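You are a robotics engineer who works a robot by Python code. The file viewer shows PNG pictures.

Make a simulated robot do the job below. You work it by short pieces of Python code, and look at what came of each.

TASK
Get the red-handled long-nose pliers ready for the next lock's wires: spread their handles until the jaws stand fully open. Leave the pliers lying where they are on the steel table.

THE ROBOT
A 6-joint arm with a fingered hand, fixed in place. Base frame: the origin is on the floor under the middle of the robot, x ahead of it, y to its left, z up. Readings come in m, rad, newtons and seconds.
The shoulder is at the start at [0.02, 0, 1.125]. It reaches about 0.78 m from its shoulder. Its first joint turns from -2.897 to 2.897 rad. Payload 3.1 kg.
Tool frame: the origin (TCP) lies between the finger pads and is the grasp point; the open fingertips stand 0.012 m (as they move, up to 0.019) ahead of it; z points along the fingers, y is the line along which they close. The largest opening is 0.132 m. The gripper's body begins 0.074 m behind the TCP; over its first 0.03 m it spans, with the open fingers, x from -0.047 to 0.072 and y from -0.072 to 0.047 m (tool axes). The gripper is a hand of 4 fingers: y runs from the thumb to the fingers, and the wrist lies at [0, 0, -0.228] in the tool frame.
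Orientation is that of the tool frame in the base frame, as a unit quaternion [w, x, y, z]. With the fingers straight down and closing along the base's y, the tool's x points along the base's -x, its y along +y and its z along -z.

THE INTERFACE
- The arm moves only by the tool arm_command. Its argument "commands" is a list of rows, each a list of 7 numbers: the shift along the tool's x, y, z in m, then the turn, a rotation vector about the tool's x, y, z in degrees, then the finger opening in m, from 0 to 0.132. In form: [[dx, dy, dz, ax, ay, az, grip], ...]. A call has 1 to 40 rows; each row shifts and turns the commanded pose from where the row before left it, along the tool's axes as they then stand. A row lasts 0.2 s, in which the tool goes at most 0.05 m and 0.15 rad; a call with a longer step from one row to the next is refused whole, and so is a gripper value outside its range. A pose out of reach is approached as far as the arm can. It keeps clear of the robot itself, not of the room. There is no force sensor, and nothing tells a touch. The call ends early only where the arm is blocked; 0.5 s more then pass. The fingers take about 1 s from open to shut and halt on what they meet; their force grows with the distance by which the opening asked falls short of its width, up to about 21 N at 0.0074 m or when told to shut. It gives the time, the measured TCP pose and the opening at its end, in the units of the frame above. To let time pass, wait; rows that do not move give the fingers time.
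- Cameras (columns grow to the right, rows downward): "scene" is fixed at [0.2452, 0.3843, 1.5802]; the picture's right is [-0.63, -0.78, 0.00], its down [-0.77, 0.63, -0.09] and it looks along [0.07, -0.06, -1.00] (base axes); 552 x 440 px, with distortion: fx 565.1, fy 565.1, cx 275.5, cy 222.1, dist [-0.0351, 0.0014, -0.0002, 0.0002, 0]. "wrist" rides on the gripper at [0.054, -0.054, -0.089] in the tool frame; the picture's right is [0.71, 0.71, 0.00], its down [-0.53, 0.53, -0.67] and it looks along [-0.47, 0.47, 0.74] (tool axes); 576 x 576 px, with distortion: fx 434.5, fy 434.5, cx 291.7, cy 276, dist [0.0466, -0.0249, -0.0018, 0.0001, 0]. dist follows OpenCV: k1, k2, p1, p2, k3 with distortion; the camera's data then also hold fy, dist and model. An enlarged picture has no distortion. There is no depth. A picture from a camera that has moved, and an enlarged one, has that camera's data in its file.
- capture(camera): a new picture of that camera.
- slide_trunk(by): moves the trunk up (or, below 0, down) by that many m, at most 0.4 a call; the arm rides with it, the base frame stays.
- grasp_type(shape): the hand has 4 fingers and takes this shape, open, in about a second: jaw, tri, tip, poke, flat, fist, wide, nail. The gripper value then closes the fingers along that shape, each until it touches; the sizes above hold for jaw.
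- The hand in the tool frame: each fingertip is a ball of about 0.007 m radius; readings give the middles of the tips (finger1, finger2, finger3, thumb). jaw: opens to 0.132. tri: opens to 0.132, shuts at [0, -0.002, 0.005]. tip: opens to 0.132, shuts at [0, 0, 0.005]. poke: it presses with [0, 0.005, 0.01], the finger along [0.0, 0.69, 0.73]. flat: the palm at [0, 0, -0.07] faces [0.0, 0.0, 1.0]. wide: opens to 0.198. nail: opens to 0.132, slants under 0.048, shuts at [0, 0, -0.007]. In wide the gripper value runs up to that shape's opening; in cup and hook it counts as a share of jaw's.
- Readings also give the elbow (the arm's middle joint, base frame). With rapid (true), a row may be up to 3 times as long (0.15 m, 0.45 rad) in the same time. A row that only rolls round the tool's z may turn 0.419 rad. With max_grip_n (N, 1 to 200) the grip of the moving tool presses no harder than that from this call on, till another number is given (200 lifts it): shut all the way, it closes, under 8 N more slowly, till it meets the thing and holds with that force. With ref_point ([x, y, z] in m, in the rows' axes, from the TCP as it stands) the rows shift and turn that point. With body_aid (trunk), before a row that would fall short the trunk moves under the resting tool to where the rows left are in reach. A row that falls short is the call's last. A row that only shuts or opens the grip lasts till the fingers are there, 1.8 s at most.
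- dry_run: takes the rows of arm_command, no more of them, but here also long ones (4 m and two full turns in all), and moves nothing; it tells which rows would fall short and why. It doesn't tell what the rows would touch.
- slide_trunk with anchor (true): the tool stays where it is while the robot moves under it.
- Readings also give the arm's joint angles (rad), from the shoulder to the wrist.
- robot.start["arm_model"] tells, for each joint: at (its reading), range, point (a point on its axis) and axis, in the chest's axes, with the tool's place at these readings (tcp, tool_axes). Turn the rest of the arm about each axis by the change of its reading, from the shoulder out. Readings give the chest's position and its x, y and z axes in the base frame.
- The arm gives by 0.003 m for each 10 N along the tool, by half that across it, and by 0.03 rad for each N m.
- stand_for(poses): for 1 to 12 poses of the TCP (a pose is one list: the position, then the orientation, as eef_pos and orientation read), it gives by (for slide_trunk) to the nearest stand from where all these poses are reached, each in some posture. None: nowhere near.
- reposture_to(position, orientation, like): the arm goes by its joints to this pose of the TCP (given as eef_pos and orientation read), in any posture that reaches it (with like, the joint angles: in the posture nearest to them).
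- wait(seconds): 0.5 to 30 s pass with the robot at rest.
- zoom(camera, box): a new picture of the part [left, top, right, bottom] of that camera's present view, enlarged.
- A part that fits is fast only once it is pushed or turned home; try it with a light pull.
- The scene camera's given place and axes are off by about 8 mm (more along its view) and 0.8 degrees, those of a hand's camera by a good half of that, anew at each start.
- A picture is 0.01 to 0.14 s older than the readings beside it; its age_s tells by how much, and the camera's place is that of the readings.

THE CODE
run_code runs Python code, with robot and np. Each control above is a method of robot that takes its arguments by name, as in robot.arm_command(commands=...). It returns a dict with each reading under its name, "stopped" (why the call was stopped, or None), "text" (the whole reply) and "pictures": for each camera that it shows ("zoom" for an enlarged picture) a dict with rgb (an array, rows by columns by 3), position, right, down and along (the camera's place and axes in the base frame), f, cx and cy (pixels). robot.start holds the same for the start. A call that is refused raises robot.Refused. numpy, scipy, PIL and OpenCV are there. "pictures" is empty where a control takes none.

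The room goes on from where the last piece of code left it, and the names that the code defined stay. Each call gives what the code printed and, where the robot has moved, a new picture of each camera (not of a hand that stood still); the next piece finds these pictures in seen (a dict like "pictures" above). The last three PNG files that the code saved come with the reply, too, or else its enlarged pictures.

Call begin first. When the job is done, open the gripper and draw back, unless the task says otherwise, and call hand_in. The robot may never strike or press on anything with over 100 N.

Request:
begin()

```text
The code runs in /workdir/runs/start0.
time_s: 0.0
eef_pos: [0.2561, 0.2356, 0.952]
orientation: [0.0, 0.001, 1.0, -0.001]
grip_width: 0.1319
shape: jaw
fingertips: [[0.0719, 0.0002, 0.0046], [0.0002, 0.0716, 0.0048], [-0.0726, 0.0, 0.0052], [0.0, -0.073, 0.005]]
joint angles: [-0.782, 0.38, 0.0, 2.07, 0.0, 0.691, -0.791]
elbow: [0.1158, 0.0953, 1.3702]
trunk travel left (down, up): [-0.25, 0.136]
chest position: [0.0013, 0.0016, 1.1235]
chest axes: [[1.0, 0.0004, -0.0007], [-0.0004, 1.0, -0.0014], [0.0007, 0.0014, 1.0]]
at 0 s; pictures: scene, wrist
```

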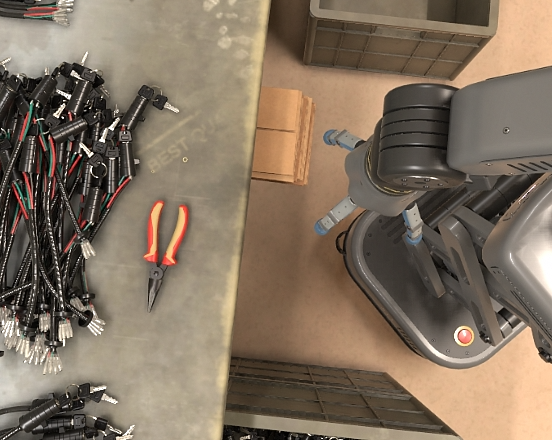

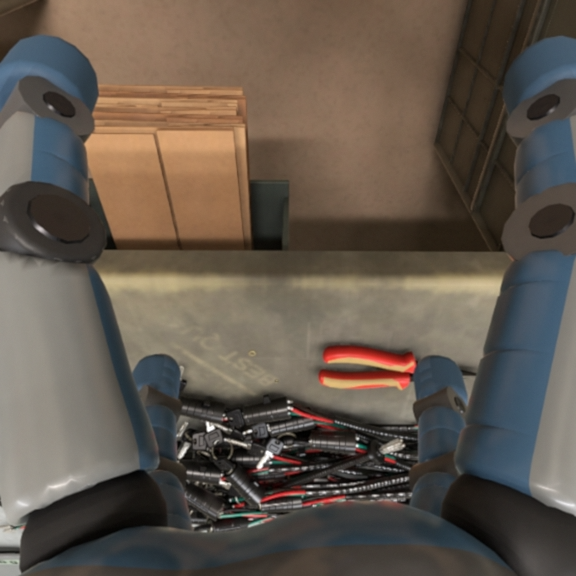

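```python
print(robot.start.keys())
for k,v in robot.start.items():
    if k!='pictures': print(k,v)
for c,p in robot.start['pictures'].items():
    print(c,{k:v for k,v in p.items() if k!='rgb'})
z=robot.zoom(camera='scene',box=[100,185,230,325])
print({k:v for k,v in z['pictures']['zoom'].items() if k!='rgb'})
z2=robot.zoom(camera='wrist',box=[300,290,480,440])
```

```text
dict_keys(['stopped', 'text', 'time_s', 'eef_pos', 'orientation', 'grip_width', 'shape', 'fingertips', 'joint angles', 'elbow', 'trunk travel left (down, up)', 'chest position', 'chest axes', 'pictures', 'arm_model'])
stopped None
text time_s: 0.0
eef_pos: [0.2561, 0.2356, 0.952]
orientation: [0.0, 0.001, 1.0, -0.001]
grip_width: 0.1319
shape: jaw
fingertips: [[0.0719, 0.0002, 0.0046], [0.0002, 0.0716, 0.0048], [-0.0726, 0.0, 0.0052], [0.0, -0.073, 0.005]]
joint angles: [-0.782, 0.38, 0.0, 2.07, 0.0, 0.691, -0.791]
elbow: [0.1158, 0.0953, 1.3702]
trunk travel left (down, up): [-0.25, 0.136]
chest position: [0.0013, 0.0016, 1.1235]
chest axes: [[1.0, 0.0004, -0.0007], [-0.0004, 1.0, -0.0014], [0.0007, 0.0014, 1.0]]
time_s 0.0
eef_pos [0.2561, 0.2356, 0.952]
orientation [0.0, 0.001, 1.0, -0.001]
grip_width 0.1319
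shape jaw
fingertips [[0.0719, 0.0002, 0.0046], [0.0002, 0.0716, 0.0048], [-0.0726, 0.0, 0.0052], [0.0, -0.073, 0.005]]
joint angles [-0.782, 0.38, 0.0, 2.07, 0.0, 0.691, -0.791]
elbow [0.1158, 0.0953, 1.3702]
trunk travel left (down, up) [-0.25, 0.136]
chest position [0.0013, 0.0016, 1.1235]
chest axes [[1.0, 0.0004, -0.0007], [-0.0004, 1.0, -0.0014], [0.0007, 0.0014, 1.0]]
arm_model {'at': [-0.78138, 0.38031, 0.0, 2.07014, 0.00035, 0.6908, -0.79011], 'range': [[-2.86234, 2.86234], [-1.46608, 2.05949], [0.0, 0.0], [0.03491, 2.56563], [-2.86234, 2.86234], [-2.00713, 2.00713], [-3.00197, 3.00197]], 'point': [[0.0193, -0.0013, -0.1504], [0.0192, -0.0016, 0.0007], [0.0408, 0.0199, 0.0773], [0.1136, 0.0919, 0.2435], [0.1711, 0.149, 0.1984], [0.2544, 0.2317, 0.0569], [0.2544, 0.2318, -0.0131]], 'axis': [[0.0007, 0.0014, -1.0], [-0.7042, 0.71, 0.0005], [0.0, 0.0, 0.0], [-0.7042, 0.71, 0.0005], [0.4531, 0.4499, -0.7696], [-0.704, 0.7102, 0.0007], [0.0008, 0.0017, -1.0]], 'slides': [False, False, False, False, False, False, False], 'tcp': [0.2546, 0.2321, -0.171], 'tool_axes': [[-1.0, -0.0004, -0.0008], [-0.0004, 1.0, 0.0017], [0.0008, 0.0017, -1.0]]}
scene {'position': array([0.2452, 0.3843, 1.5802]), 'right': array([-0.629 , -0.7774,  0.    ]), 'down': array([-0.7742,  0.6264, -0.0907]), 'along': array([ 0.0705, -0.057 , -0.9959]), 'f': 565.1, 'cx': 275.5, 'cy': 222.1, 'fy': 565.1, 'dist': array([-0.0351,  0.0014, -0.0002,  0.0002,  0.    ]), 'model': 'radial', 'age_s': 0.046}
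wrist {'position': array([0.2026, 0.1831, 1.0413]), 'right': array([-0.7077,  0.7066, -0.002 ]), 'down': array([0.5257, 0.5284, 0.6666]), 'along': array([ 0.4721,  0.4707, -0.7454]), 'f': 434.5, 'cx': 291.7, 'cy': 276.0, 'fy': 434.5, 'dist': array([ 0.0466, -0.0249, -0.0018,  0.0001,  0.    ]), 'model': 'radial', 'age_s': 0.024}
{'position': array([0.2452, 0.3843, 1.5802]), 'right': array([-0.629 , -0.7774,  0.    ]), 'down': array([-0.7742,  0.6264, -0.0907]), 'along': array([ 0.0705, -0.057 , -0.9959]), 'f': 1779.2, 'cx': 625.1, 'cy': 117.0, 'age_s': 0.046}
at 0 s; pictures: 002_zoom.png, 003_zoom.png
```

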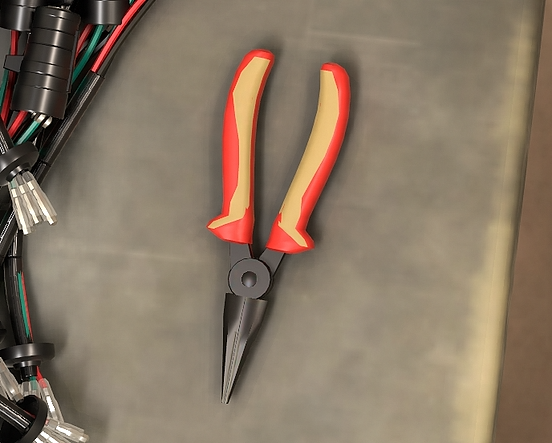

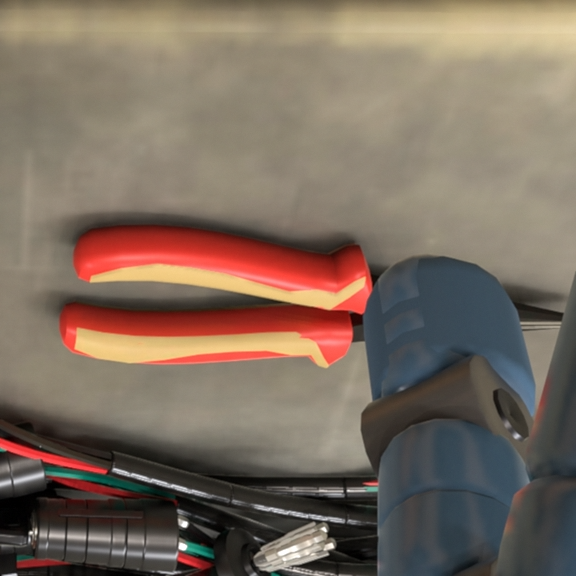

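```python
import cv2
from scipy.spatial.transform import Rotation as Rot
from PIL import Image
def ray(p,u,v):
    f=p['f'];fy=p.get('fy',f)
    if 'dist' in p and p['dist'] is not None:
        K=np.array([[f,0,p['cx']],[0,fy,p['cy']],[0,0,1.]])
        x,y=cv2.undistortPoints(np.array([[[u,v]]],float),K,np.array(p['dist'],float))[0,0]
    else: x,y=(u-p['cx'])/f,(v-p['cy'])/fy
    d=np.array(p['right'])*x+np.array(p['down'])*y+np.array(p['along'])
    return np.array(p['position']),d/np.linalg.norm(d)
def onz(p,u,v,z):
    o,d=ray(p,u,v); return o+d*(z-o[2])/d[2]
def tri(*rs):
    A=np.zeros((3,3));b=np.zeros(3)
    for o,d in rs:
        M=np.eye(3)-np.outer(d,d);A+=M;b+=M@o
    x=np.linalg.solve(A,b)
    return x,[np.linalg.norm(np.cross(x-o,d)) for o,d in rs]
def proj(p,X):
    X=np.atleast_2d(X)-p['position']
    c=np.stack([X@p['right'],X@p['down'],X@p['along']],1)
    f=p['f'];fy=p.get('fy',f)
    K=np.array([[f,0,p['cx']],[0,fy,p['cy']],[0,0,1.]])
    return cv2.projectPoints(c,np.zeros(3),np.zeros(3),K,np.array(p.get('dist',np.zeros(5)),float))[0][:,0]
np.set_printoptions(precision=4,suppress=True)
S0=z['pictures']['zoom'];W0=z2['pictures']['zoom']
print(S0['rgb'].shape,W0['rgb'].shape)
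print(tri(ray(S0,262,50),ray(W0,62,325)))
print(tri(ray(S0,332,64),ray(W0,76,255)))
print(tri(ray(S0,208,226),ray(W0,328,364)))
print(tri(ray(S0,314,245),ray(W0,355,250)))
for nm,uv in dict(pivot=(249,279),tip=(225,403),hl=(262,50),hr=(332,64),edge1=(540,50),edge2=(497,420)).items():
    print(nm,onz(S0,*uv,0.76))
```

```text
(443, 552, 3) (576, 576, 3)
(array([0.426 , 0.4449, 0.7987]), [np.float64(0.0015040149190994124), np.float64(0.0015040149190993176)])
(array([0.402 , 0.4247, 0.7976]), [np.float64(0.0016217590951861532), np.float64(0.001621759095186264)])
(array([0.3792, 0.5106, 0.8027]), [np.float64(0.0017820489809201106), np.float64(0.0017820489809201013)])
(array([0.3456, 0.4802, 0.7955]), [np.float64(0.0029189122108167573), np.float64(0.0029189122108168966)])
pivot [0.3538 0.5186 0.76  ]
tip [0.3162 0.5617 0.76  ]
hl [0.4336 0.4488 0.76  ]
hr [0.408  0.4276 0.76  ]
edge1 [0.3524 0.3484 0.76  ]
edge2 [0.2322 0.47   0.76  ]
at 0 s; pictures: none, as the robot has not moved
```

```python
st={'r':robot.start}
def Rm(q): return Rot.from_quat([q[1],q[2],q[3],q[0]]).as_matrix()
def pose(): 
    r=st['r']; return np.array(r['eef_pos']),Rm(r['orientation'])
def down(yaw):
    # yaw: heading of the tool's y axis in degrees
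    a=np.radians(yaw); y=np.array([np.cos(a),np.sin(a),0]); zz=np.array([0,0,-1.]); return np.stack([np.cross(y,zz),y,zz],1)
def rows_to(P,R,g,step=0.03,ang=0.12,p0=None,R0=None,g0=None):
    if p0 is None: p0,R0=pose()
    rv=Rot.from_matrix(R0.T@R).as_rotvec()
    n=int(max(1,np.ceil(np.linalg.norm(P-p0)/step),np.ceil(np.linalg.norm(rv)/ang)))
    rows=[];Rc=R0.copy()
    for i in range(n):
        d=Rc.T@((P-p0)/n)
        gi=g if g0 is None else g0+(g-g0)*(i+1)/n
        rows.append([*map(float,d),*map(float,np.degrees(rv/n)),float(gi)])
        Rc=Rc@Rot.from_rotvec(rv/n).as_matrix()
    return rows
def show(r):
    st['r']=r
    print('t',r['time_s'],'pos',r['eef_pos'],'q',r['orientation'],'g',r['grip_width'],'stop',r['stopped']); print('  tips',r['fingertips'])
def go(P,R,g,step=0.03,ang=0.12,**kw):
    r=robot.arm_command(commands=rows_to(np.array(P,float),R,g,step,ang),**kw); show(r); return r
show(robot.grasp_type(shape='tip'))
rows=rows_to(np.array([0.39,0.46,0.92]),down(40),0.132)
print(robot.dry_run(commands=rows)['text'])
```

```text
t 0.9 pos [0.2562, 0.2356, 0.9518] q [-0.001, 0.001, 1.0, -0.001] g 0.132 stop None
  tips [[0.0936, 0.0, -0.0071], [0.0002, 0.0716, 0.0048], [-0.0935, -0.0008, -0.0072], [0.0, -0.073, 0.005]]
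would fall short: row 8, 9 (row 8: the arm is stretched; short by 0.011 m and 0.035 rad; no clear posture reaches the last pose from here; it does with the tool turned by [0.524, -0.052, 0.0] rad about the base axes; with body_aid the robot looks for a place from which the rows are in reach)
fingertips at the last pose, as now bent (base frame): [[0.328, 0.531, 0.929], [0.443, 0.505, 0.917], [0.449, 0.387, 0.929], [0.333, 0.412, 0.917]]
at 1 s; pictures: scene, wrist
```

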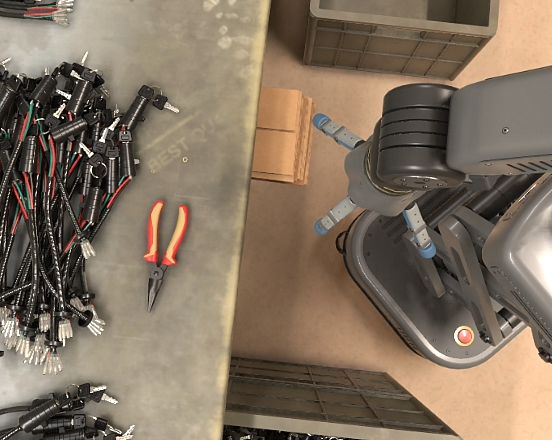

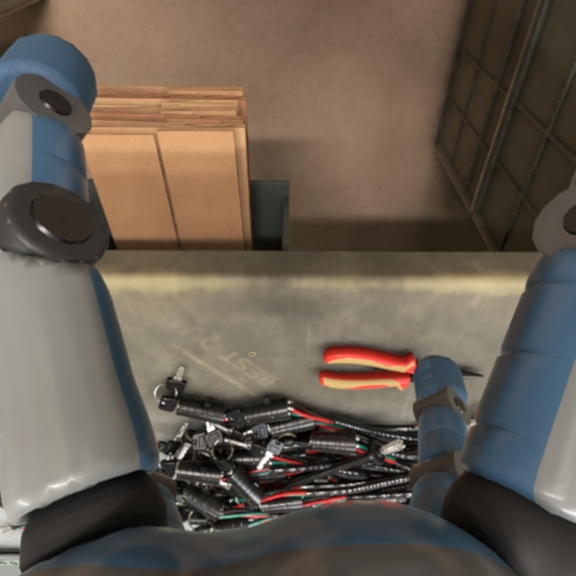

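```python
for g in [0.1,0.07,0.05,0.03,0.015,0.0]:
    show(robot.arm_command(commands=[[0,0,0,0,0,0,g]]))
```

```text
t 3.7 pos [0.2563, 0.2339, 0.9537] q [-0.001, 0.001, 1.0, -0.001] g 0.1 stop None
  tips [[0.0916, -0.0003, -0.0047], [-0.0002, 0.057, 0.0054], [-0.0909, -0.0003, -0.0054], [0.0005, -0.0565, 0.0062]]
t 5.2 pos [0.2563, 0.2339, 0.9536] q [-0.001, 0.001, 1.0, -0.001] g 0.0694 stop None
  tips [[0.093, 0.0004, -0.007], [0.0002, 0.041, 0.0052], [-0.0932, 0.0002, -0.0076], [0.0003, -0.042, 0.0055]]
t 6.5 pos [0.2563, 0.2339, 0.9536] q [-0.001, 0.001, 1.0, -0.001] g 0.0478 stop None
  tips [[0.092, 0.0, -0.0062], [-0.0001, 0.0311, 0.005], [-0.0923, 0.0002, -0.0063], [-0.0006, -0.0306, 0.005]]
t 8.0 pos [0.2563, 0.2339, 0.9536] q [-0.001, 0.001, 1.0, -0.001] g 0.0293 stop None
  tips [[0.0962, 0.0002, -0.0085], [0.0007, 0.02, 0.0056], [-0.0959, -0.0003, -0.0088], [0.0008, -0.0211, 0.0051]]
t 9.1 pos [0.2563, 0.2339, 0.9536] q [-0.001, 0.001, 1.0, -0.001] g 0.0161 stop None
  tips [[0.0926, 0.0007, -0.0052], [-0.0007, 0.0049, -0.0001], [-0.093, 0.0003, -0.006], [-0.0001, -0.0069, 0.0012]]
t 10.2 pos [0.2563, 0.2339, 0.9536] q [-0.001, 0.001, 1.0, -0.001] g 0.0001 stop None
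  tips [[0.0926, -0.0002, -0.007], [0.0001, 0.0046, 0.0053], [-0.0929, -0.0004, -0.007], [0.001, -0.0028, 0.0054]]
at 10 s; pictures: scene, wrist
```

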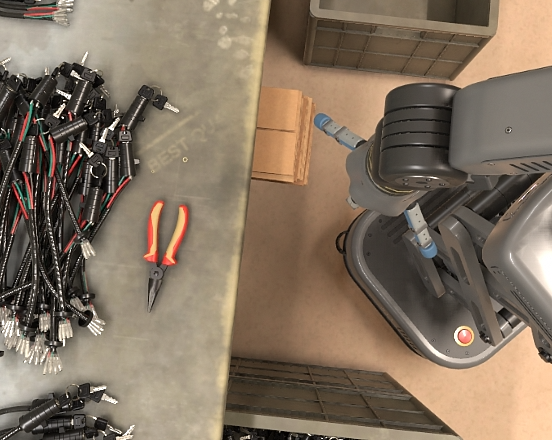

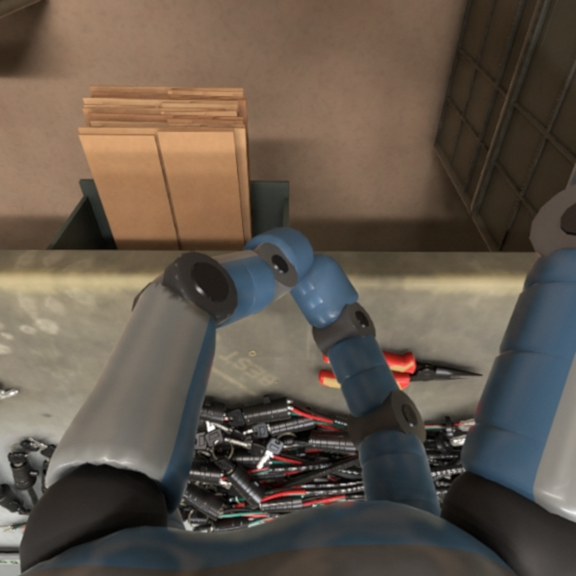

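```python
ims=[]
def zw(box=[140,150,440,450]):
    return robot.zoom(camera='wrist',box=box)['pictures']['zoom']
A=zw(); ims.append(A['rgb'])
show(robot.arm_command(commands=[[0,0,0,0,0,0,0.02]])); ims.append(zw()['rgb'])
show(robot.grasp_type(shape='nail'))
show(robot.arm_command(commands=[[0,0,0,0,0,0,0.0]])); ims.append(zw()['rgb'])
show(robot.grasp_type(shape='poke')); ims.append(robot.capture(camera='wrist')['pictures']['wrist']['rgb'])
Image.fromarray(np.vstack([np.hstack(ims[:2]),np.hstack(ims[2:])])).save('shapes.png')
```

```text
t 11.5 pos [0.2563, 0.2339, 0.9536] q [-0.001, 0.001, 1.0, -0.001] g 0.0202 stop None
  tips [[0.0924, -0.0002, -0.0063], [0.0004, 0.0164, 0.0051], [-0.0916, -0.0004, -0.0059], [-0.0005, -0.0166, 0.0048]]
t 12.4 pos [0.2563, 0.2339, 0.9536] q [-0.001, 0.001, 1.0, -0.001] g 0.1248 stop None
  tips [[0.0909, 0.0, -0.0044], [0.0003, 0.0705, 0.0064], [-0.0897, -0.0002, -0.0034], [0.0002, -0.071, 0.0061]]
t 18.0 pos [0.2563, 0.2339, 0.9536] q [-0.001, 0.001, 1.0, -0.001] g 0.0538 stop None
  tips [[0.0933, 0.0, -0.0062], [0.0008, 0.0031, -0.0064], [-0.092, -0.0003, -0.0073], [0.0001, -0.0581, 0.0055]]
t 20.0 pos [0.2563, 0.2339, 0.9536] q [-0.001, 0.001, 1.0, -0.001] g 0.0 stop None
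  tips [[0.017, -0.0003, -0.0242], [-0.0003, 0.0181, -0.0247], [-0.0167, -0.0003, -0.0241], [0.0, 0.0009, 0.0056]]
at 20 s; pictures: scene, wrist, shapes.png
```

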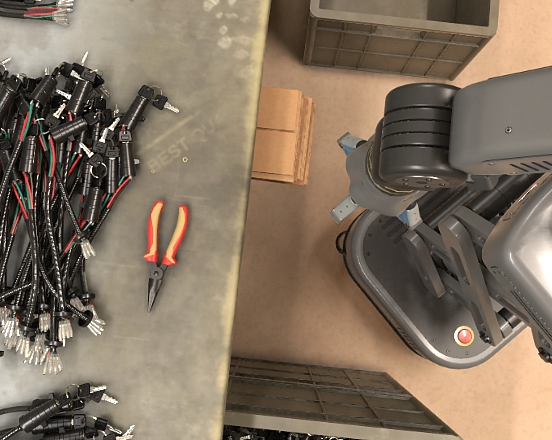

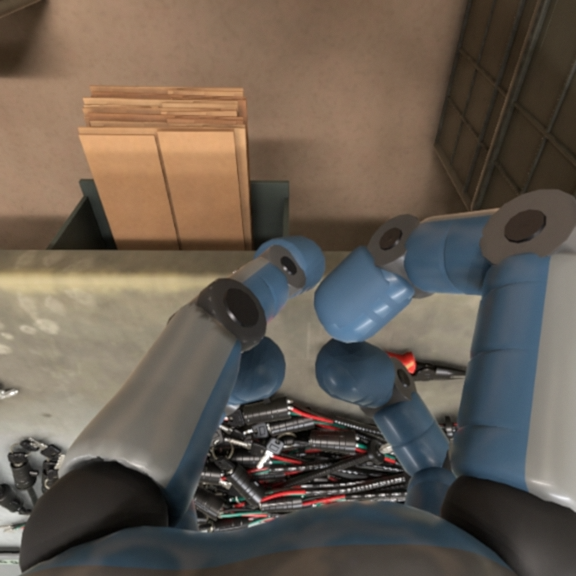

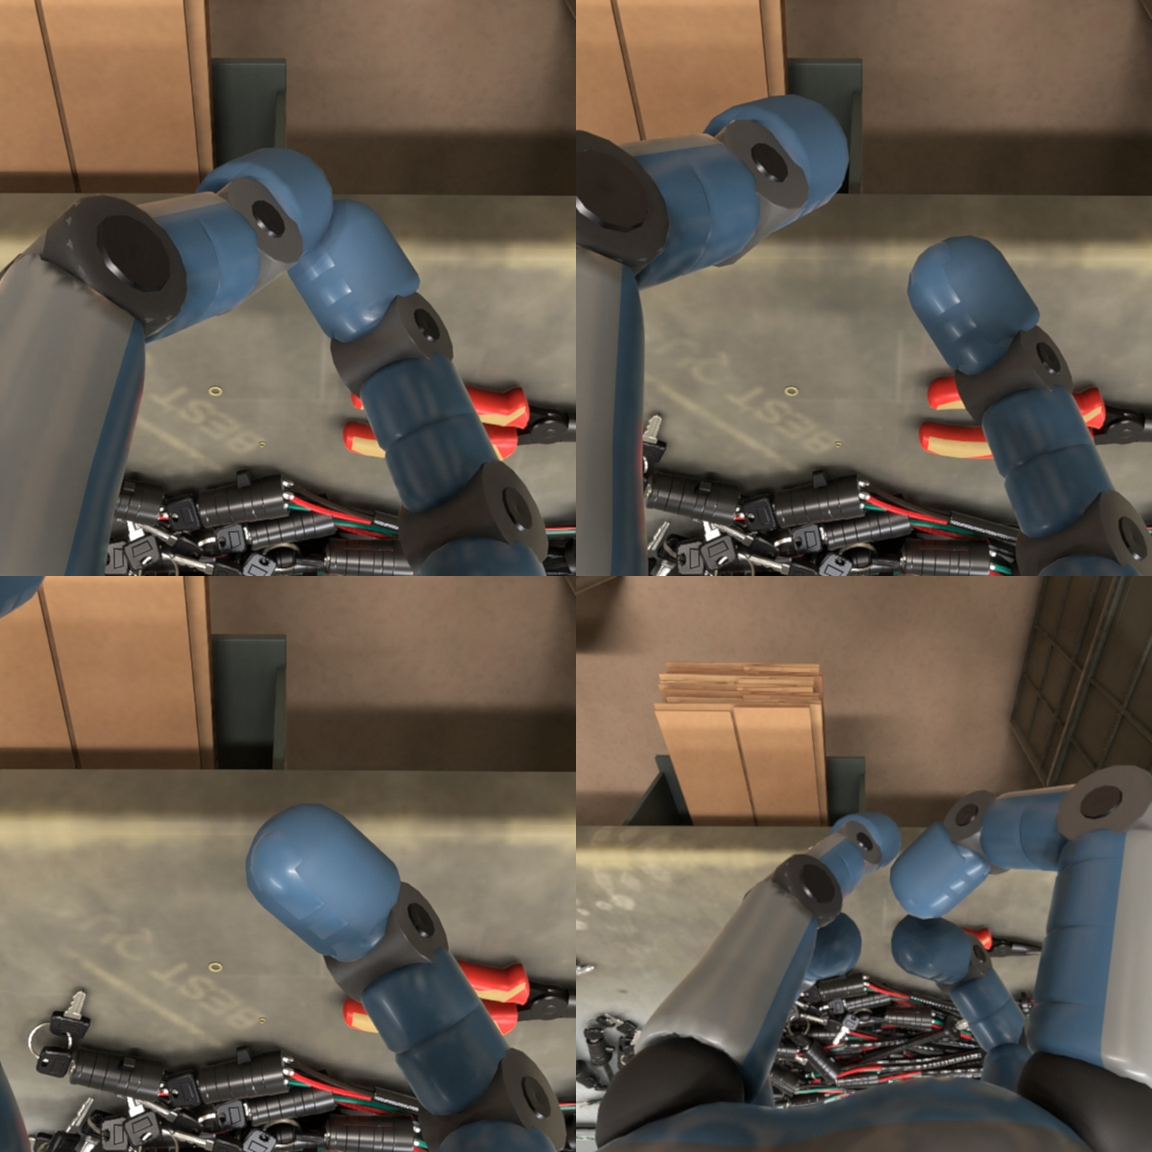

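```python
show(robot.grasp_type(shape='tip'))
def toolray(p,u,v,P,R):
    o,d=ray(p,u,v); return R.T@(o-P),R.T@d
P,R=pose()
for nm,uv in dict(dip2=(427,322),pip2=(515,508),dipT=(267,218),pipT=(130,252)).items():
    o,d=toolray(A,*uv,P,R); print(nm,o+d*(0.008-o[0])/d[0])
def quat(R):
    q=Rot.from_matrix(R).as_quat(); return [float(q[3]),*map(float,q[:3])]
def leanR(yaw,lean,pitch=0):
    # lean: fingers point toward heading yaw (tool y) ; pitch: fingers point toward tool x
    return down(yaw)@Rot.from_rotvec([-np.radians(lean),0,0]).as_matrix()@Rot.from_rotvec([0,np.radians(pitch),0]).as_matrix()
print(leanR(40,13))
for lean in [6,8,9,10,11,12,13,14,16,18]:
    try:
        r=robot.stand_for(poses=[[0.395,0.458,0.805,*quat(leanR(40,lean))]]); print(lean,r['text'])
    except Exception as e: print(lean,e)
```

```text
t 20.9 pos [0.2563, 0.2339, 0.9536] q [-0.001, 0.001, 1.0, -0.001] g 0.1296 stop None
  tips [[0.0904, -0.0003, -0.0038], [0.0006, 0.0691, 0.0062], [-0.09, 0.0005, -0.0034], [-0.0001, -0.0668, 0.0083]]
dip2 [ 0.008   0.0197 -0.0106]
pip2 [ 0.008   0.0325 -0.033 ]
dipT [ 0.008  -0.0102 -0.0138]
pipT [ 0.008  -0.0267 -0.0322]
[[-0.6428  0.7464  0.1723]
 [ 0.766   0.6263  0.1446]
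 [ 0.      0.225  -0.9744]]
6 by: None
8 by: None
9 by: None
10 by: None
11 by: None
12 by: None
13 by: None
14 by: None
16 by: None
18 by: None
at 21 s; pictures: scene, wrist
```

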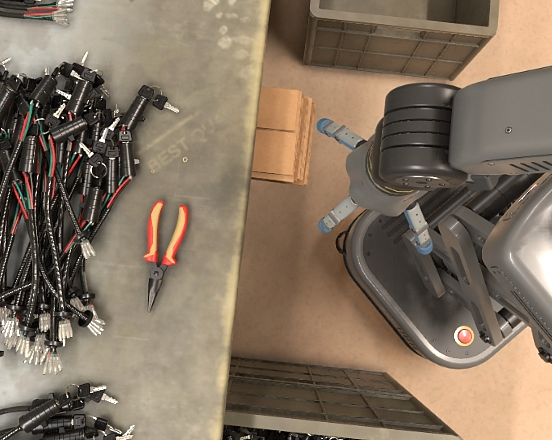

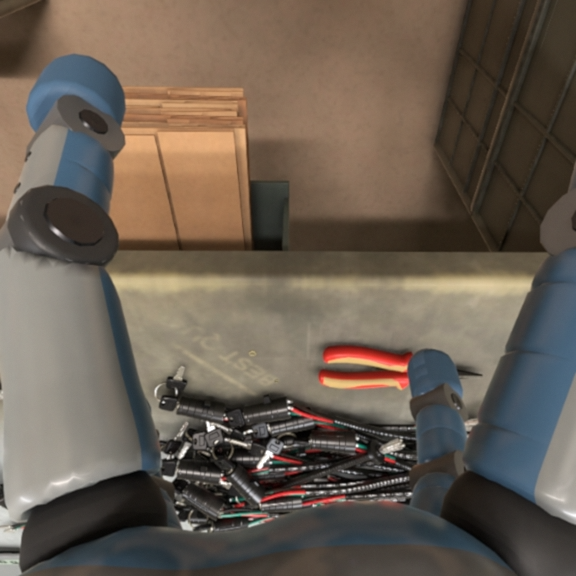

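```python
for lean in [20,22,25,28,30,35,40]:
    r=robot.stand_for(poses=[[0.395,0.458,0.805,*quat(leanR(40,lean))]]); print(lean,r['text'])
for rad in [0.4,0.45,0.48,0.5,0.52,0.53,0.54]:
    r=robot.stand_for(poses=[[0.02+rad*0.635,rad*0.772,0.805,*quat(leanR(40,0))]]); print('rad',rad,r['text'])
for lean in [8,10,12,14,16,18,22]:
    rows=rows_to(np.array([0.395,0.458,0.905]),leanR(40,lean),0.13)
    print(lean,robot.dry_run(commands=rows)['text'].split('\n')[0])
```

```text
20 by: -0.1
22 by: -0.1
25 by: -0.1
28 by: -0.1
30 by: -0.1
35 by: -0.1
40 by: -0.1
rad 0.4 by: 0.0
rad 0.45 by: -0.1
rad 0.48 by: -0.1
rad 0.5 by: -0.1
rad 0.52 by: -0.1
rad 0.53 by: None
rad 0.54 by: None
8 would fall short: row 9 (row 9: the arm is stretched; short by 0.01 m and 0.035 rad; no clear posture reaches the last pose from here; it does with the tool turned by [0.175, -0.192, 0.0] rad about the base axes; with body_aid the robot looks for a place from which the rows are in reach)
10 every row is in reach
12 every row is in reach
14 every row is in reach
16 every row is in reach
18 every row is in reach
22 every row is in reach
at 21 s; pictures: scene, wrist
```

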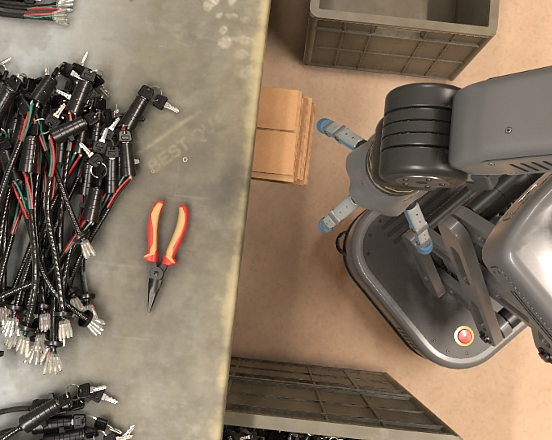

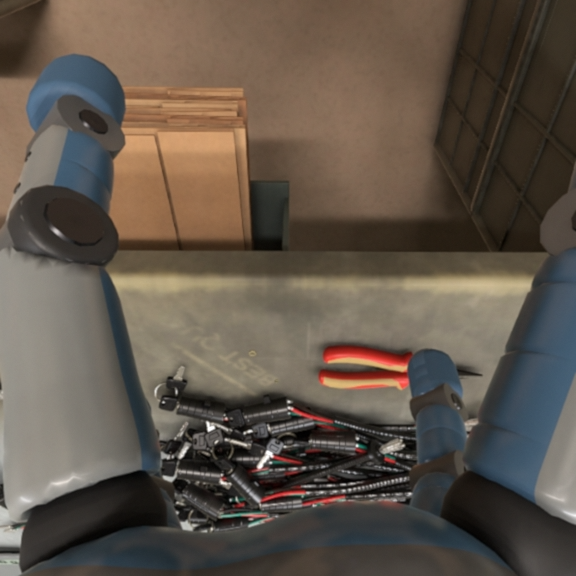

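```python
r=robot.slide_trunk(by=-0.09,anchor=True); show(r); print(r['chest position'],r['joint angles'])
rows=rows_to(np.array([0.385,0.462,0.885]),leanR(40,16),0.13)
d=robot.dry_run(commands=rows)['text']; print(d)
if d.startswith('every'):
    r=go([0.385,0.462,0.885],leanR(40,16),0.13); print(r['chest position'],r['joint angles'])
```

```text
t 22.9 pos [0.2562, 0.2342, 0.9542] q [0.0, 0.001, 1.0, -0.001] g 0.1319 stop None
  tips [[0.0958, 0.0002, -0.0087], [0.0001, 0.0724, 0.0053], [-0.0959, 0.0001, -0.0092], [0.0006, -0.0726, 0.0055]]
[0.0013, 0.0009, 1.0374] [-0.782, 0.192, 0.0, 1.953, 0.0, 0.997, -0.789]
every row is in reach
fingertips at the last pose, as now bent (base frame): [[0.32, 0.534, 0.893], [0.438, 0.508, 0.9], [0.443, 0.387, 0.893], [0.331, 0.418, 0.859]]
t 25.4 pos [0.3823, 0.4625, 0.8837] q [0.058, 0.418, 0.898, 0.126] g 0.1306 stop None
  tips [[0.0958, 0.0002, -0.0087], [0.0, 0.0721, 0.007], [-0.0959, 0.0001, -0.0092], [0.0002, -0.072, 0.0046]]
[0.0015, 0.0014, 1.0375] [-0.929, 1.052, 0.0, 0.787, -0.072, 1.028, 0.26]
at 25 s; pictures: scene, wrist
```

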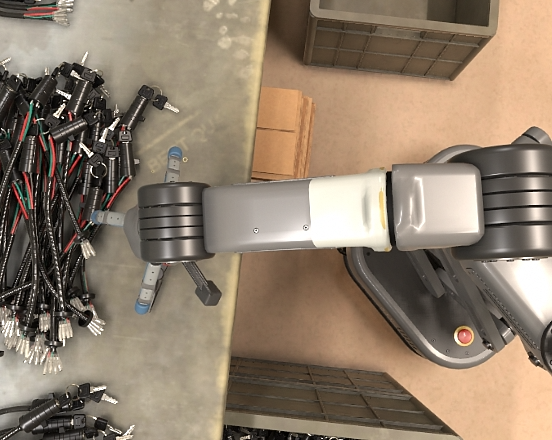

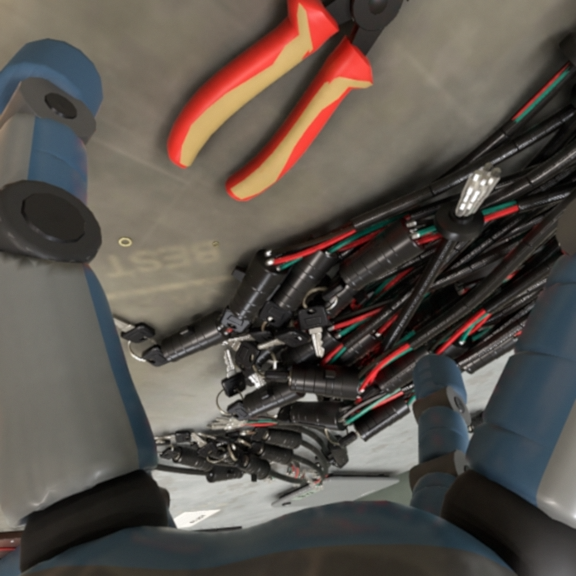

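```python
V=[seen['wrist']]
def cap(): return robot.capture(camera='wrist')['pictures']['wrist']
for P_,R_ in [([0.31,0.475,0.885],leanR(40,10)),([0.33,0.42,0.885],leanR(70,5)),([0.33,0.46,0.86],leanR(40,13))]:
    go(P_,R_,0.13); robot.wait(seconds=0.5); V.append(cap())
for i in (1,2,3): Image.fromarray(V[i]['rgb']).resize((1152,1152),Image.LANCZOS).save(f'v{i}.png')
```

```text
t 26.4 pos [0.3113, 0.4747, 0.8854] q [0.04, 0.422, 0.902, 0.078] g 0.1306 stop None
  tips [[0.0958, 0.0002, -0.0087], [0.0, 0.0721, 0.007], [-0.0959, 0.0001, -0.0092], [0.0002, -0.072, 0.0046]]
t 28.2 pos [0.3297, 0.4205, 0.884] q [0.003, 0.17, 0.984, 0.048] g 0.1306 stop None
  tips [[0.0958, 0.0002, -0.0087], [0.0, 0.0721, 0.007], [-0.0959, 0.0001, -0.0092], [0.0002, -0.072, 0.0046]]
t 30.1 pos [0.3322, 0.4604, 0.8614] q [0.05, 0.421, 0.9, 0.1] g 0.1306 stop None
  tips [[0.0958, 0.0002, -0.0087], [0.0, 0.0721, 0.007], [-0.0959, 0.0001, -0.0092], [0.0002, -0.072, 0.0046]]
at 31 s; pictures: scene, wrist, v1.png, v2.png, v3.png
```

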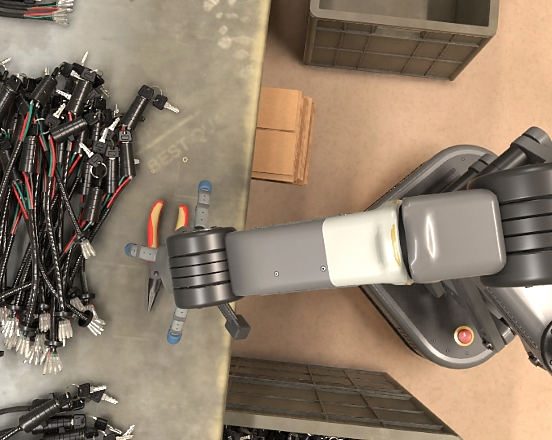

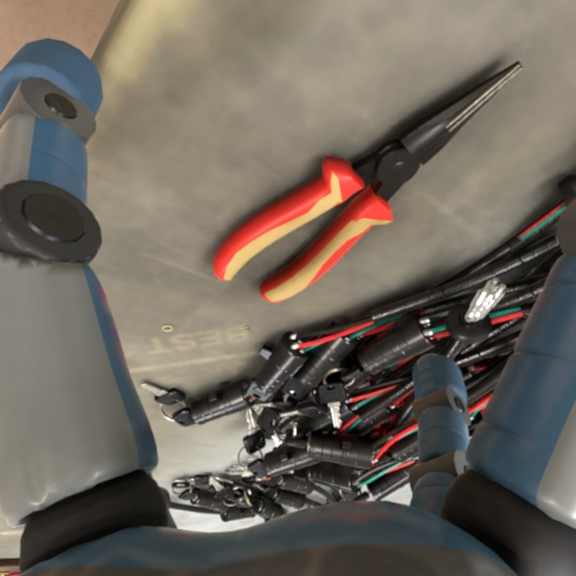

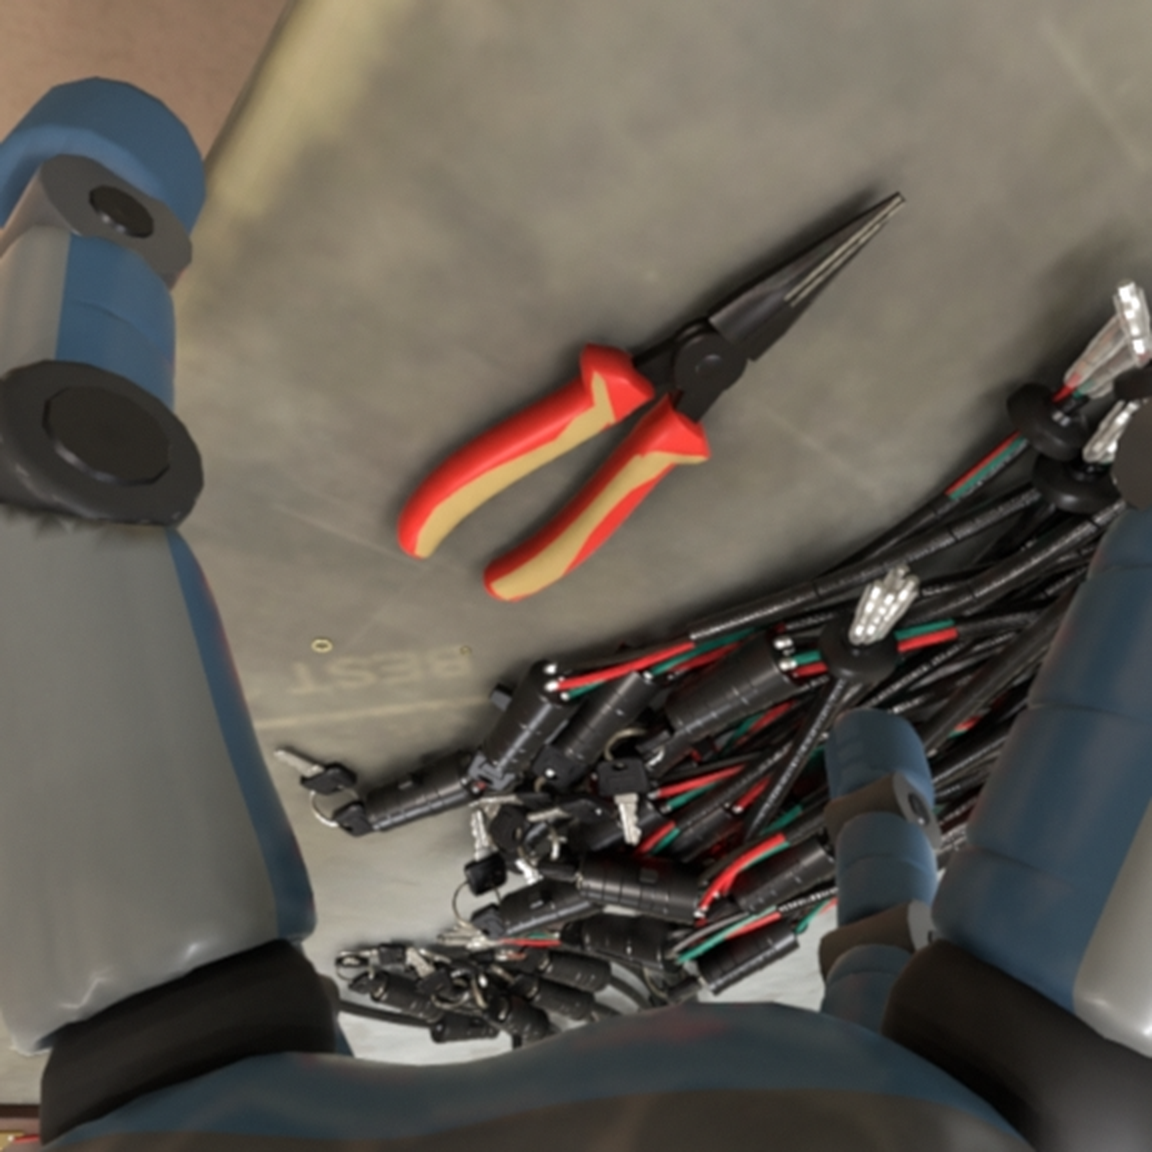

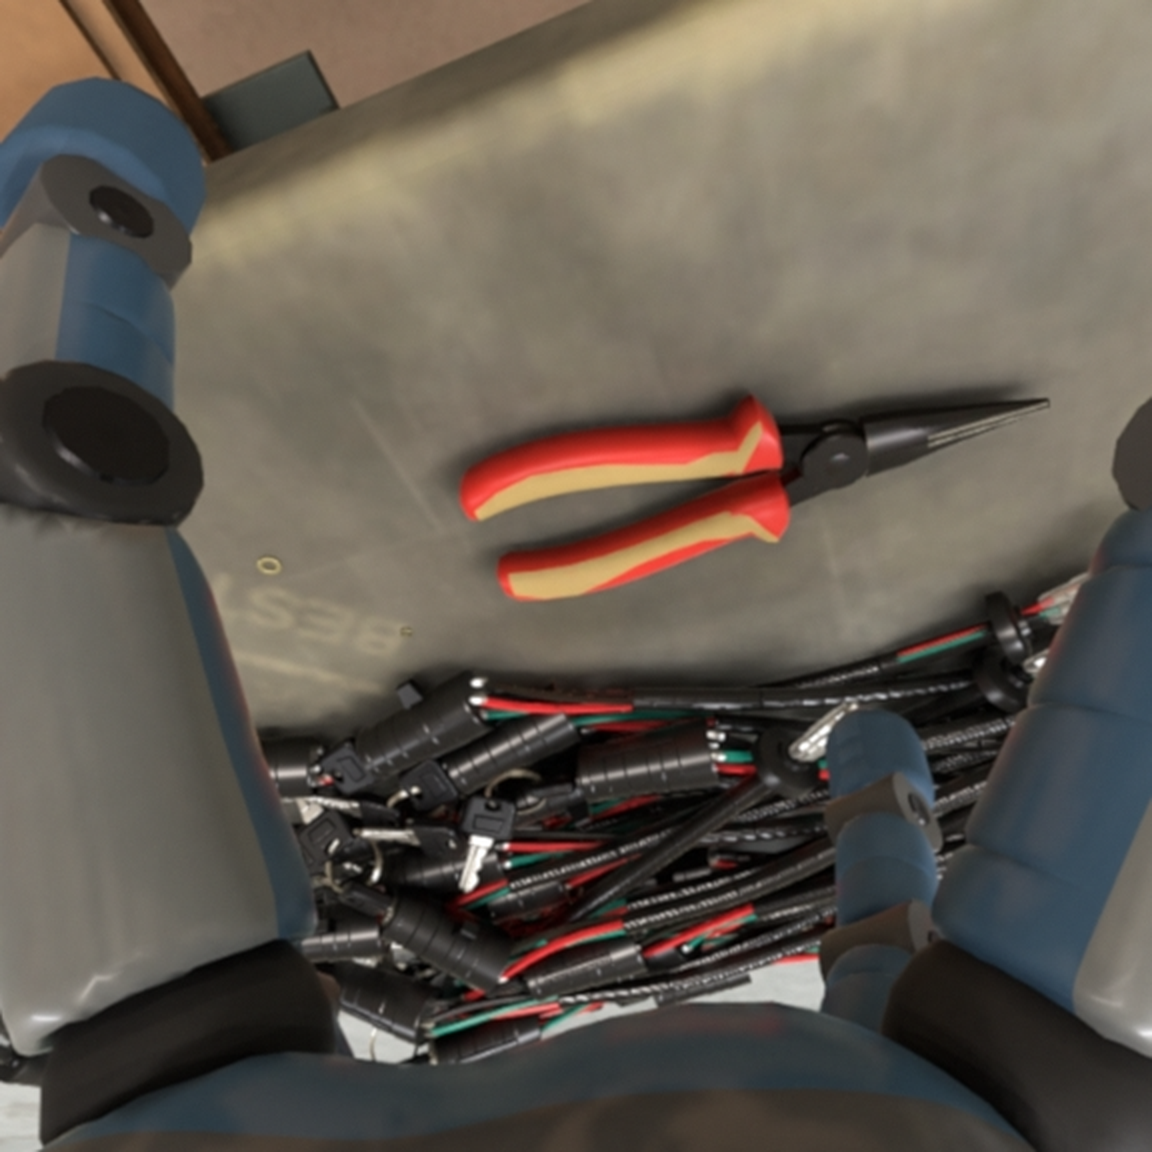

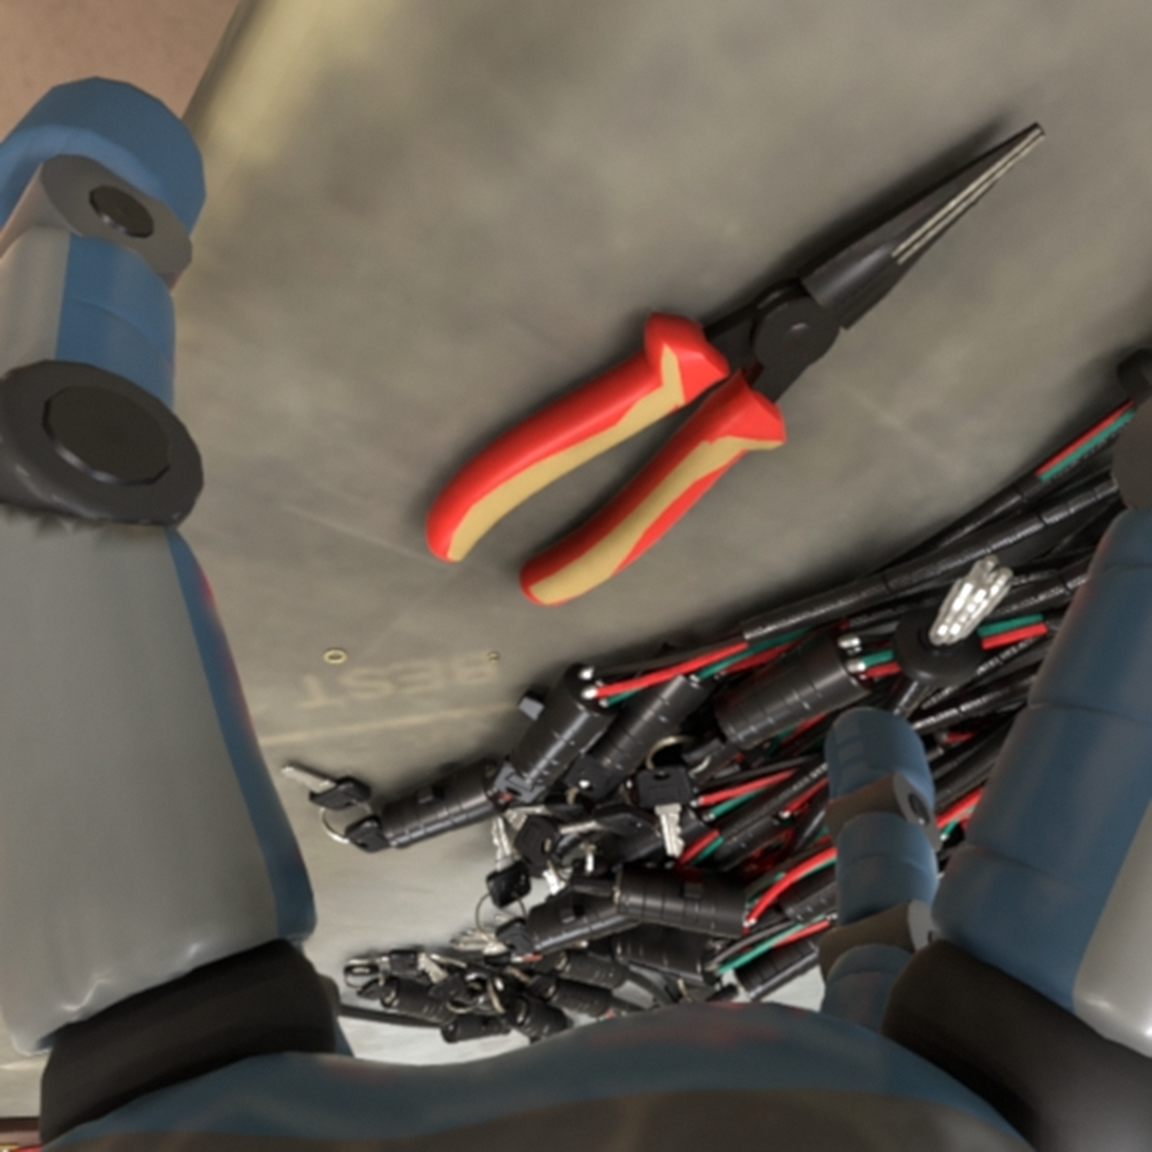

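```python
def r2(i,u,v): return ray(V[i],u/2-0.25,v/2-0.25)
F=dict(
 washer=[ray(V[0],125,242),r2(1,322,646),r2(2,269,565),r2(3,335,657),ray(robot.start['pictures']['wrist'],252.5,353.5)],
 speck=[ray(V[0],215.5,243),r2(1,465,650),r2(2,406,631),r2(3,493,656)],
 pivot=[ray(V[0],378,6),r2(1,706,360),r2(2,840,459),r2(3,797,329)],
 tip=[r2(1,901,197),r2(2,1048,402),r2(3,1041,128)],
 yn=[ray(V[0],185,166),r2(1,422,556),r2(2,480,518),r2(3,454,560)],
 yf=[ray(V[0],233,194),r2(1,497,592),r2(2,511,586),r2(3,533,594)],
 gf=[ray(V[0],371,85),r2(1,705,460),r2(2,777,540),r2(3,781,444)],
 gn=[r2(1,595,374),r2(2,759,424),r2(3,666,347)],
)
X={}
for k,v in F.items():
    x,e=tri(*v);X[k]=x;print(k,x,np.array(e))
ax=X['tip']-X['pivot'];ax[2]=0;print(np.linalg.norm(ax));ax/=np.linalg.norm(ax);print(ax,np.degrees(np.arctan2(ax[1],ax[0])))
def ortho(p,c,a,z,half=0.12,res=0.0003):
    # picture right = n (away from robot), up = a (towards the jaws)
    n=np.array([a[1],-a[0],0]); N=int(2*half/res)
    g=(np.arange(N)-N/2)*res
    U,W=np.meshgrid(g,-g)
    Pts=np.array([c[0],c[1],z])+U[...,None]*n+W[...,None]*a
    uv=proj(p,Pts.reshape(-1,3)).reshape(N,N,2).astype(np.float32)
    im=cv2.remap(p['rgb'],uv[...,0],uv[...,1],cv2.INTER_CUBIC)
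    for k in range(-int(half*100),int(half*100)+1):
        q=int(N/2+k*0.01/res)
        ov=im.copy();cv2.line(ov,(q,0),(q,N),(0,255,255),1);cv2.line(ov,(0,q),(N,q),(0,255,255),1)
        al=0.6 if k==0 else (0.35 if k%5==0 else 0.15); im=cv2.addWeighted(ov,al,im,1-al,0)
    return im
Image.fromarray(np.hstack([ortho(V[3],X['pivot'],ax,X['yn'][2]),ortho(S0,X['pivot'],ax,X['yn'][2])])).save('o.png')
```

```text
washer [0.4599 0.3875 0.7866] [0.0026 0.0005 0.0018 0.0007 0.0009]
speck [0.4747 0.4328 0.7867] [0.002  0.0002 0.0016 0.0008]
pivot [0.3601 0.5146 0.7935] [0.0044 0.0011 0.0032 0.0013]
tip [0.3222 0.5525 0.7956] [0.0009 0.0006 0.0006]
yn [0.4081 0.4328 0.8002] [0.0029 0.0002 0.0021 0.0012]
yf [0.4293 0.4501 0.7995] [0.0025 0.0005 0.0016 0.0017]
gf [0.3874 0.5128 0.799 ] [0.003  0.0002 0.0026 0.001 ]
gn [0.3522 0.4852 0.8005] [0.0009 0.0004 0.0005]
0.053648344978185034
[-0.7065  0.7077  0.    ] 134.94861076066627
at 31 s; pictures: o.png
```

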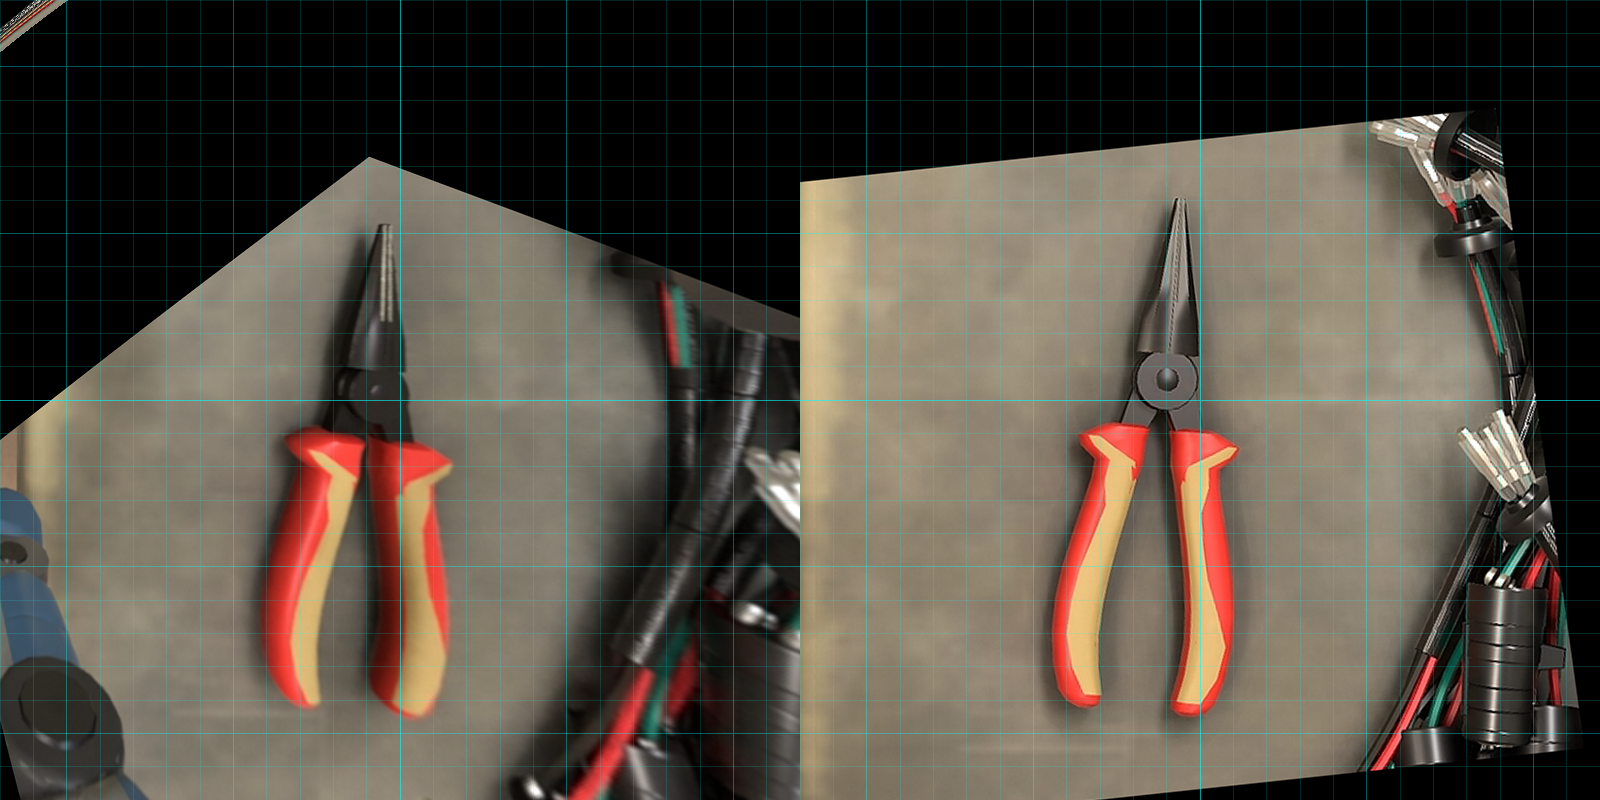

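```python
def settle():
    r=robot.wait(seconds=0.6); show(r); return r
for P_,R_ in [([0.36,0.40,0.875],leanR(50,6)@Rot.from_rotvec([0,0,np.radians(-65)]).as_matrix()),
              ([0.35,0.50,0.88],leanR(50,22)@Rot.from_rotvec([0,0,np.radians(50)]).as_matrix()),
              ([0.37,0.465,0.85],leanR(41,14))]:
    rows=rows_to(np.array(P_),R_,0.13); d=robot.dry_run(commands=rows)['text']; print(d)
    go(P_,R_,0.13); settle(); V.append(cap())
for i in (4,5,6): Image.fromarray(V[i]['rgb']).resize((1152,1152),Image.LANCZOS).save(f'v{i}.png')
```

```text
every row is in reach
fingertips at the last pose, as now bent (base frame): [[0.271, 0.358, 0.874], [0.328, 0.465, 0.871], [0.444, 0.438, 0.892], [0.389, 0.334, 0.866]]
t 33.1 pos [0.3588, 0.3988, 0.8731] q [0.041, -0.217, 0.975, 0.033] g 0.1306 stop None
  tips [[0.0958, 0.0002, -0.0087], [0.0, 0.0721, 0.007], [-0.0959, 0.0001, -0.0092], [0.0002, -0.072, 0.0046]]
t 33.7 pos [0.3589, 0.399, 0.8731] q [0.041, -0.215, 0.975, 0.033] g 0.1306 stop None
  tips [[0.0958, 0.0002, -0.0087], [0.0, 0.0721, 0.007], [-0.0959, 0.0001, -0.0092], [0.0002, -0.072, 0.0046]]
every row is in reach
fingertips at the last pose, as now bent (base frame): [[0.344, 0.589, 0.917], [0.421, 0.499, 0.893], [0.351, 0.406, 0.862], [0.281, 0.504, 0.859]]
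t 37.7 pos [0.3489, 0.5001, 0.8826] q [-0.017, 0.693, 0.695, 0.19] g 0.1306 stop None
  tips [[0.0958, 0.0002, -0.0087], [0.0, 0.0721, 0.007], [-0.0959, 0.0001, -0.0092], [0.0002, -0.072, 0.0046]]
t 38.3 pos [0.3495, 0.4998, 0.8812] q [-0.017, 0.692, 0.697, 0.19] g 0.1306 stop None
  tips [[0.0958, 0.0002, -0.0087], [0.0, 0.0721, 0.007], [-0.0959, 0.0001, -0.0092], [0.0002, -0.072, 0.0046]]
every row is in reach
fingertips at the last pose, as now bent (base frame): [[0.305, 0.537, 0.858], [0.424, 0.512, 0.862], [0.431, 0.391, 0.859], [0.318, 0.421, 0.827]]
t 40.2 pos [0.3698, 0.4658, 0.8504] q [0.052, 0.414, 0.902, 0.111] g 0.1306 stop None
  tips [[0.0958, 0.0002, -0.0087], [0.0, 0.0721, 0.007], [-0.0959, 0.0001, -0.0092], [0.0002, -0.072, 0.0046]]
t 40.8 pos [0.3699, 0.4659, 0.8504] q [0.051, 0.415, 0.902, 0.111] g 0.1306 stop None
  tips [[0.0958, 0.0002, -0.0087], [0.0, 0.0721, 0.007], [-0.0959, 0.0001, -0.0092], [0.0002, -0.072, 0.0046]]
at 41 s; pictures: scene, wrist, v4.png, v5.png, v6.png
```

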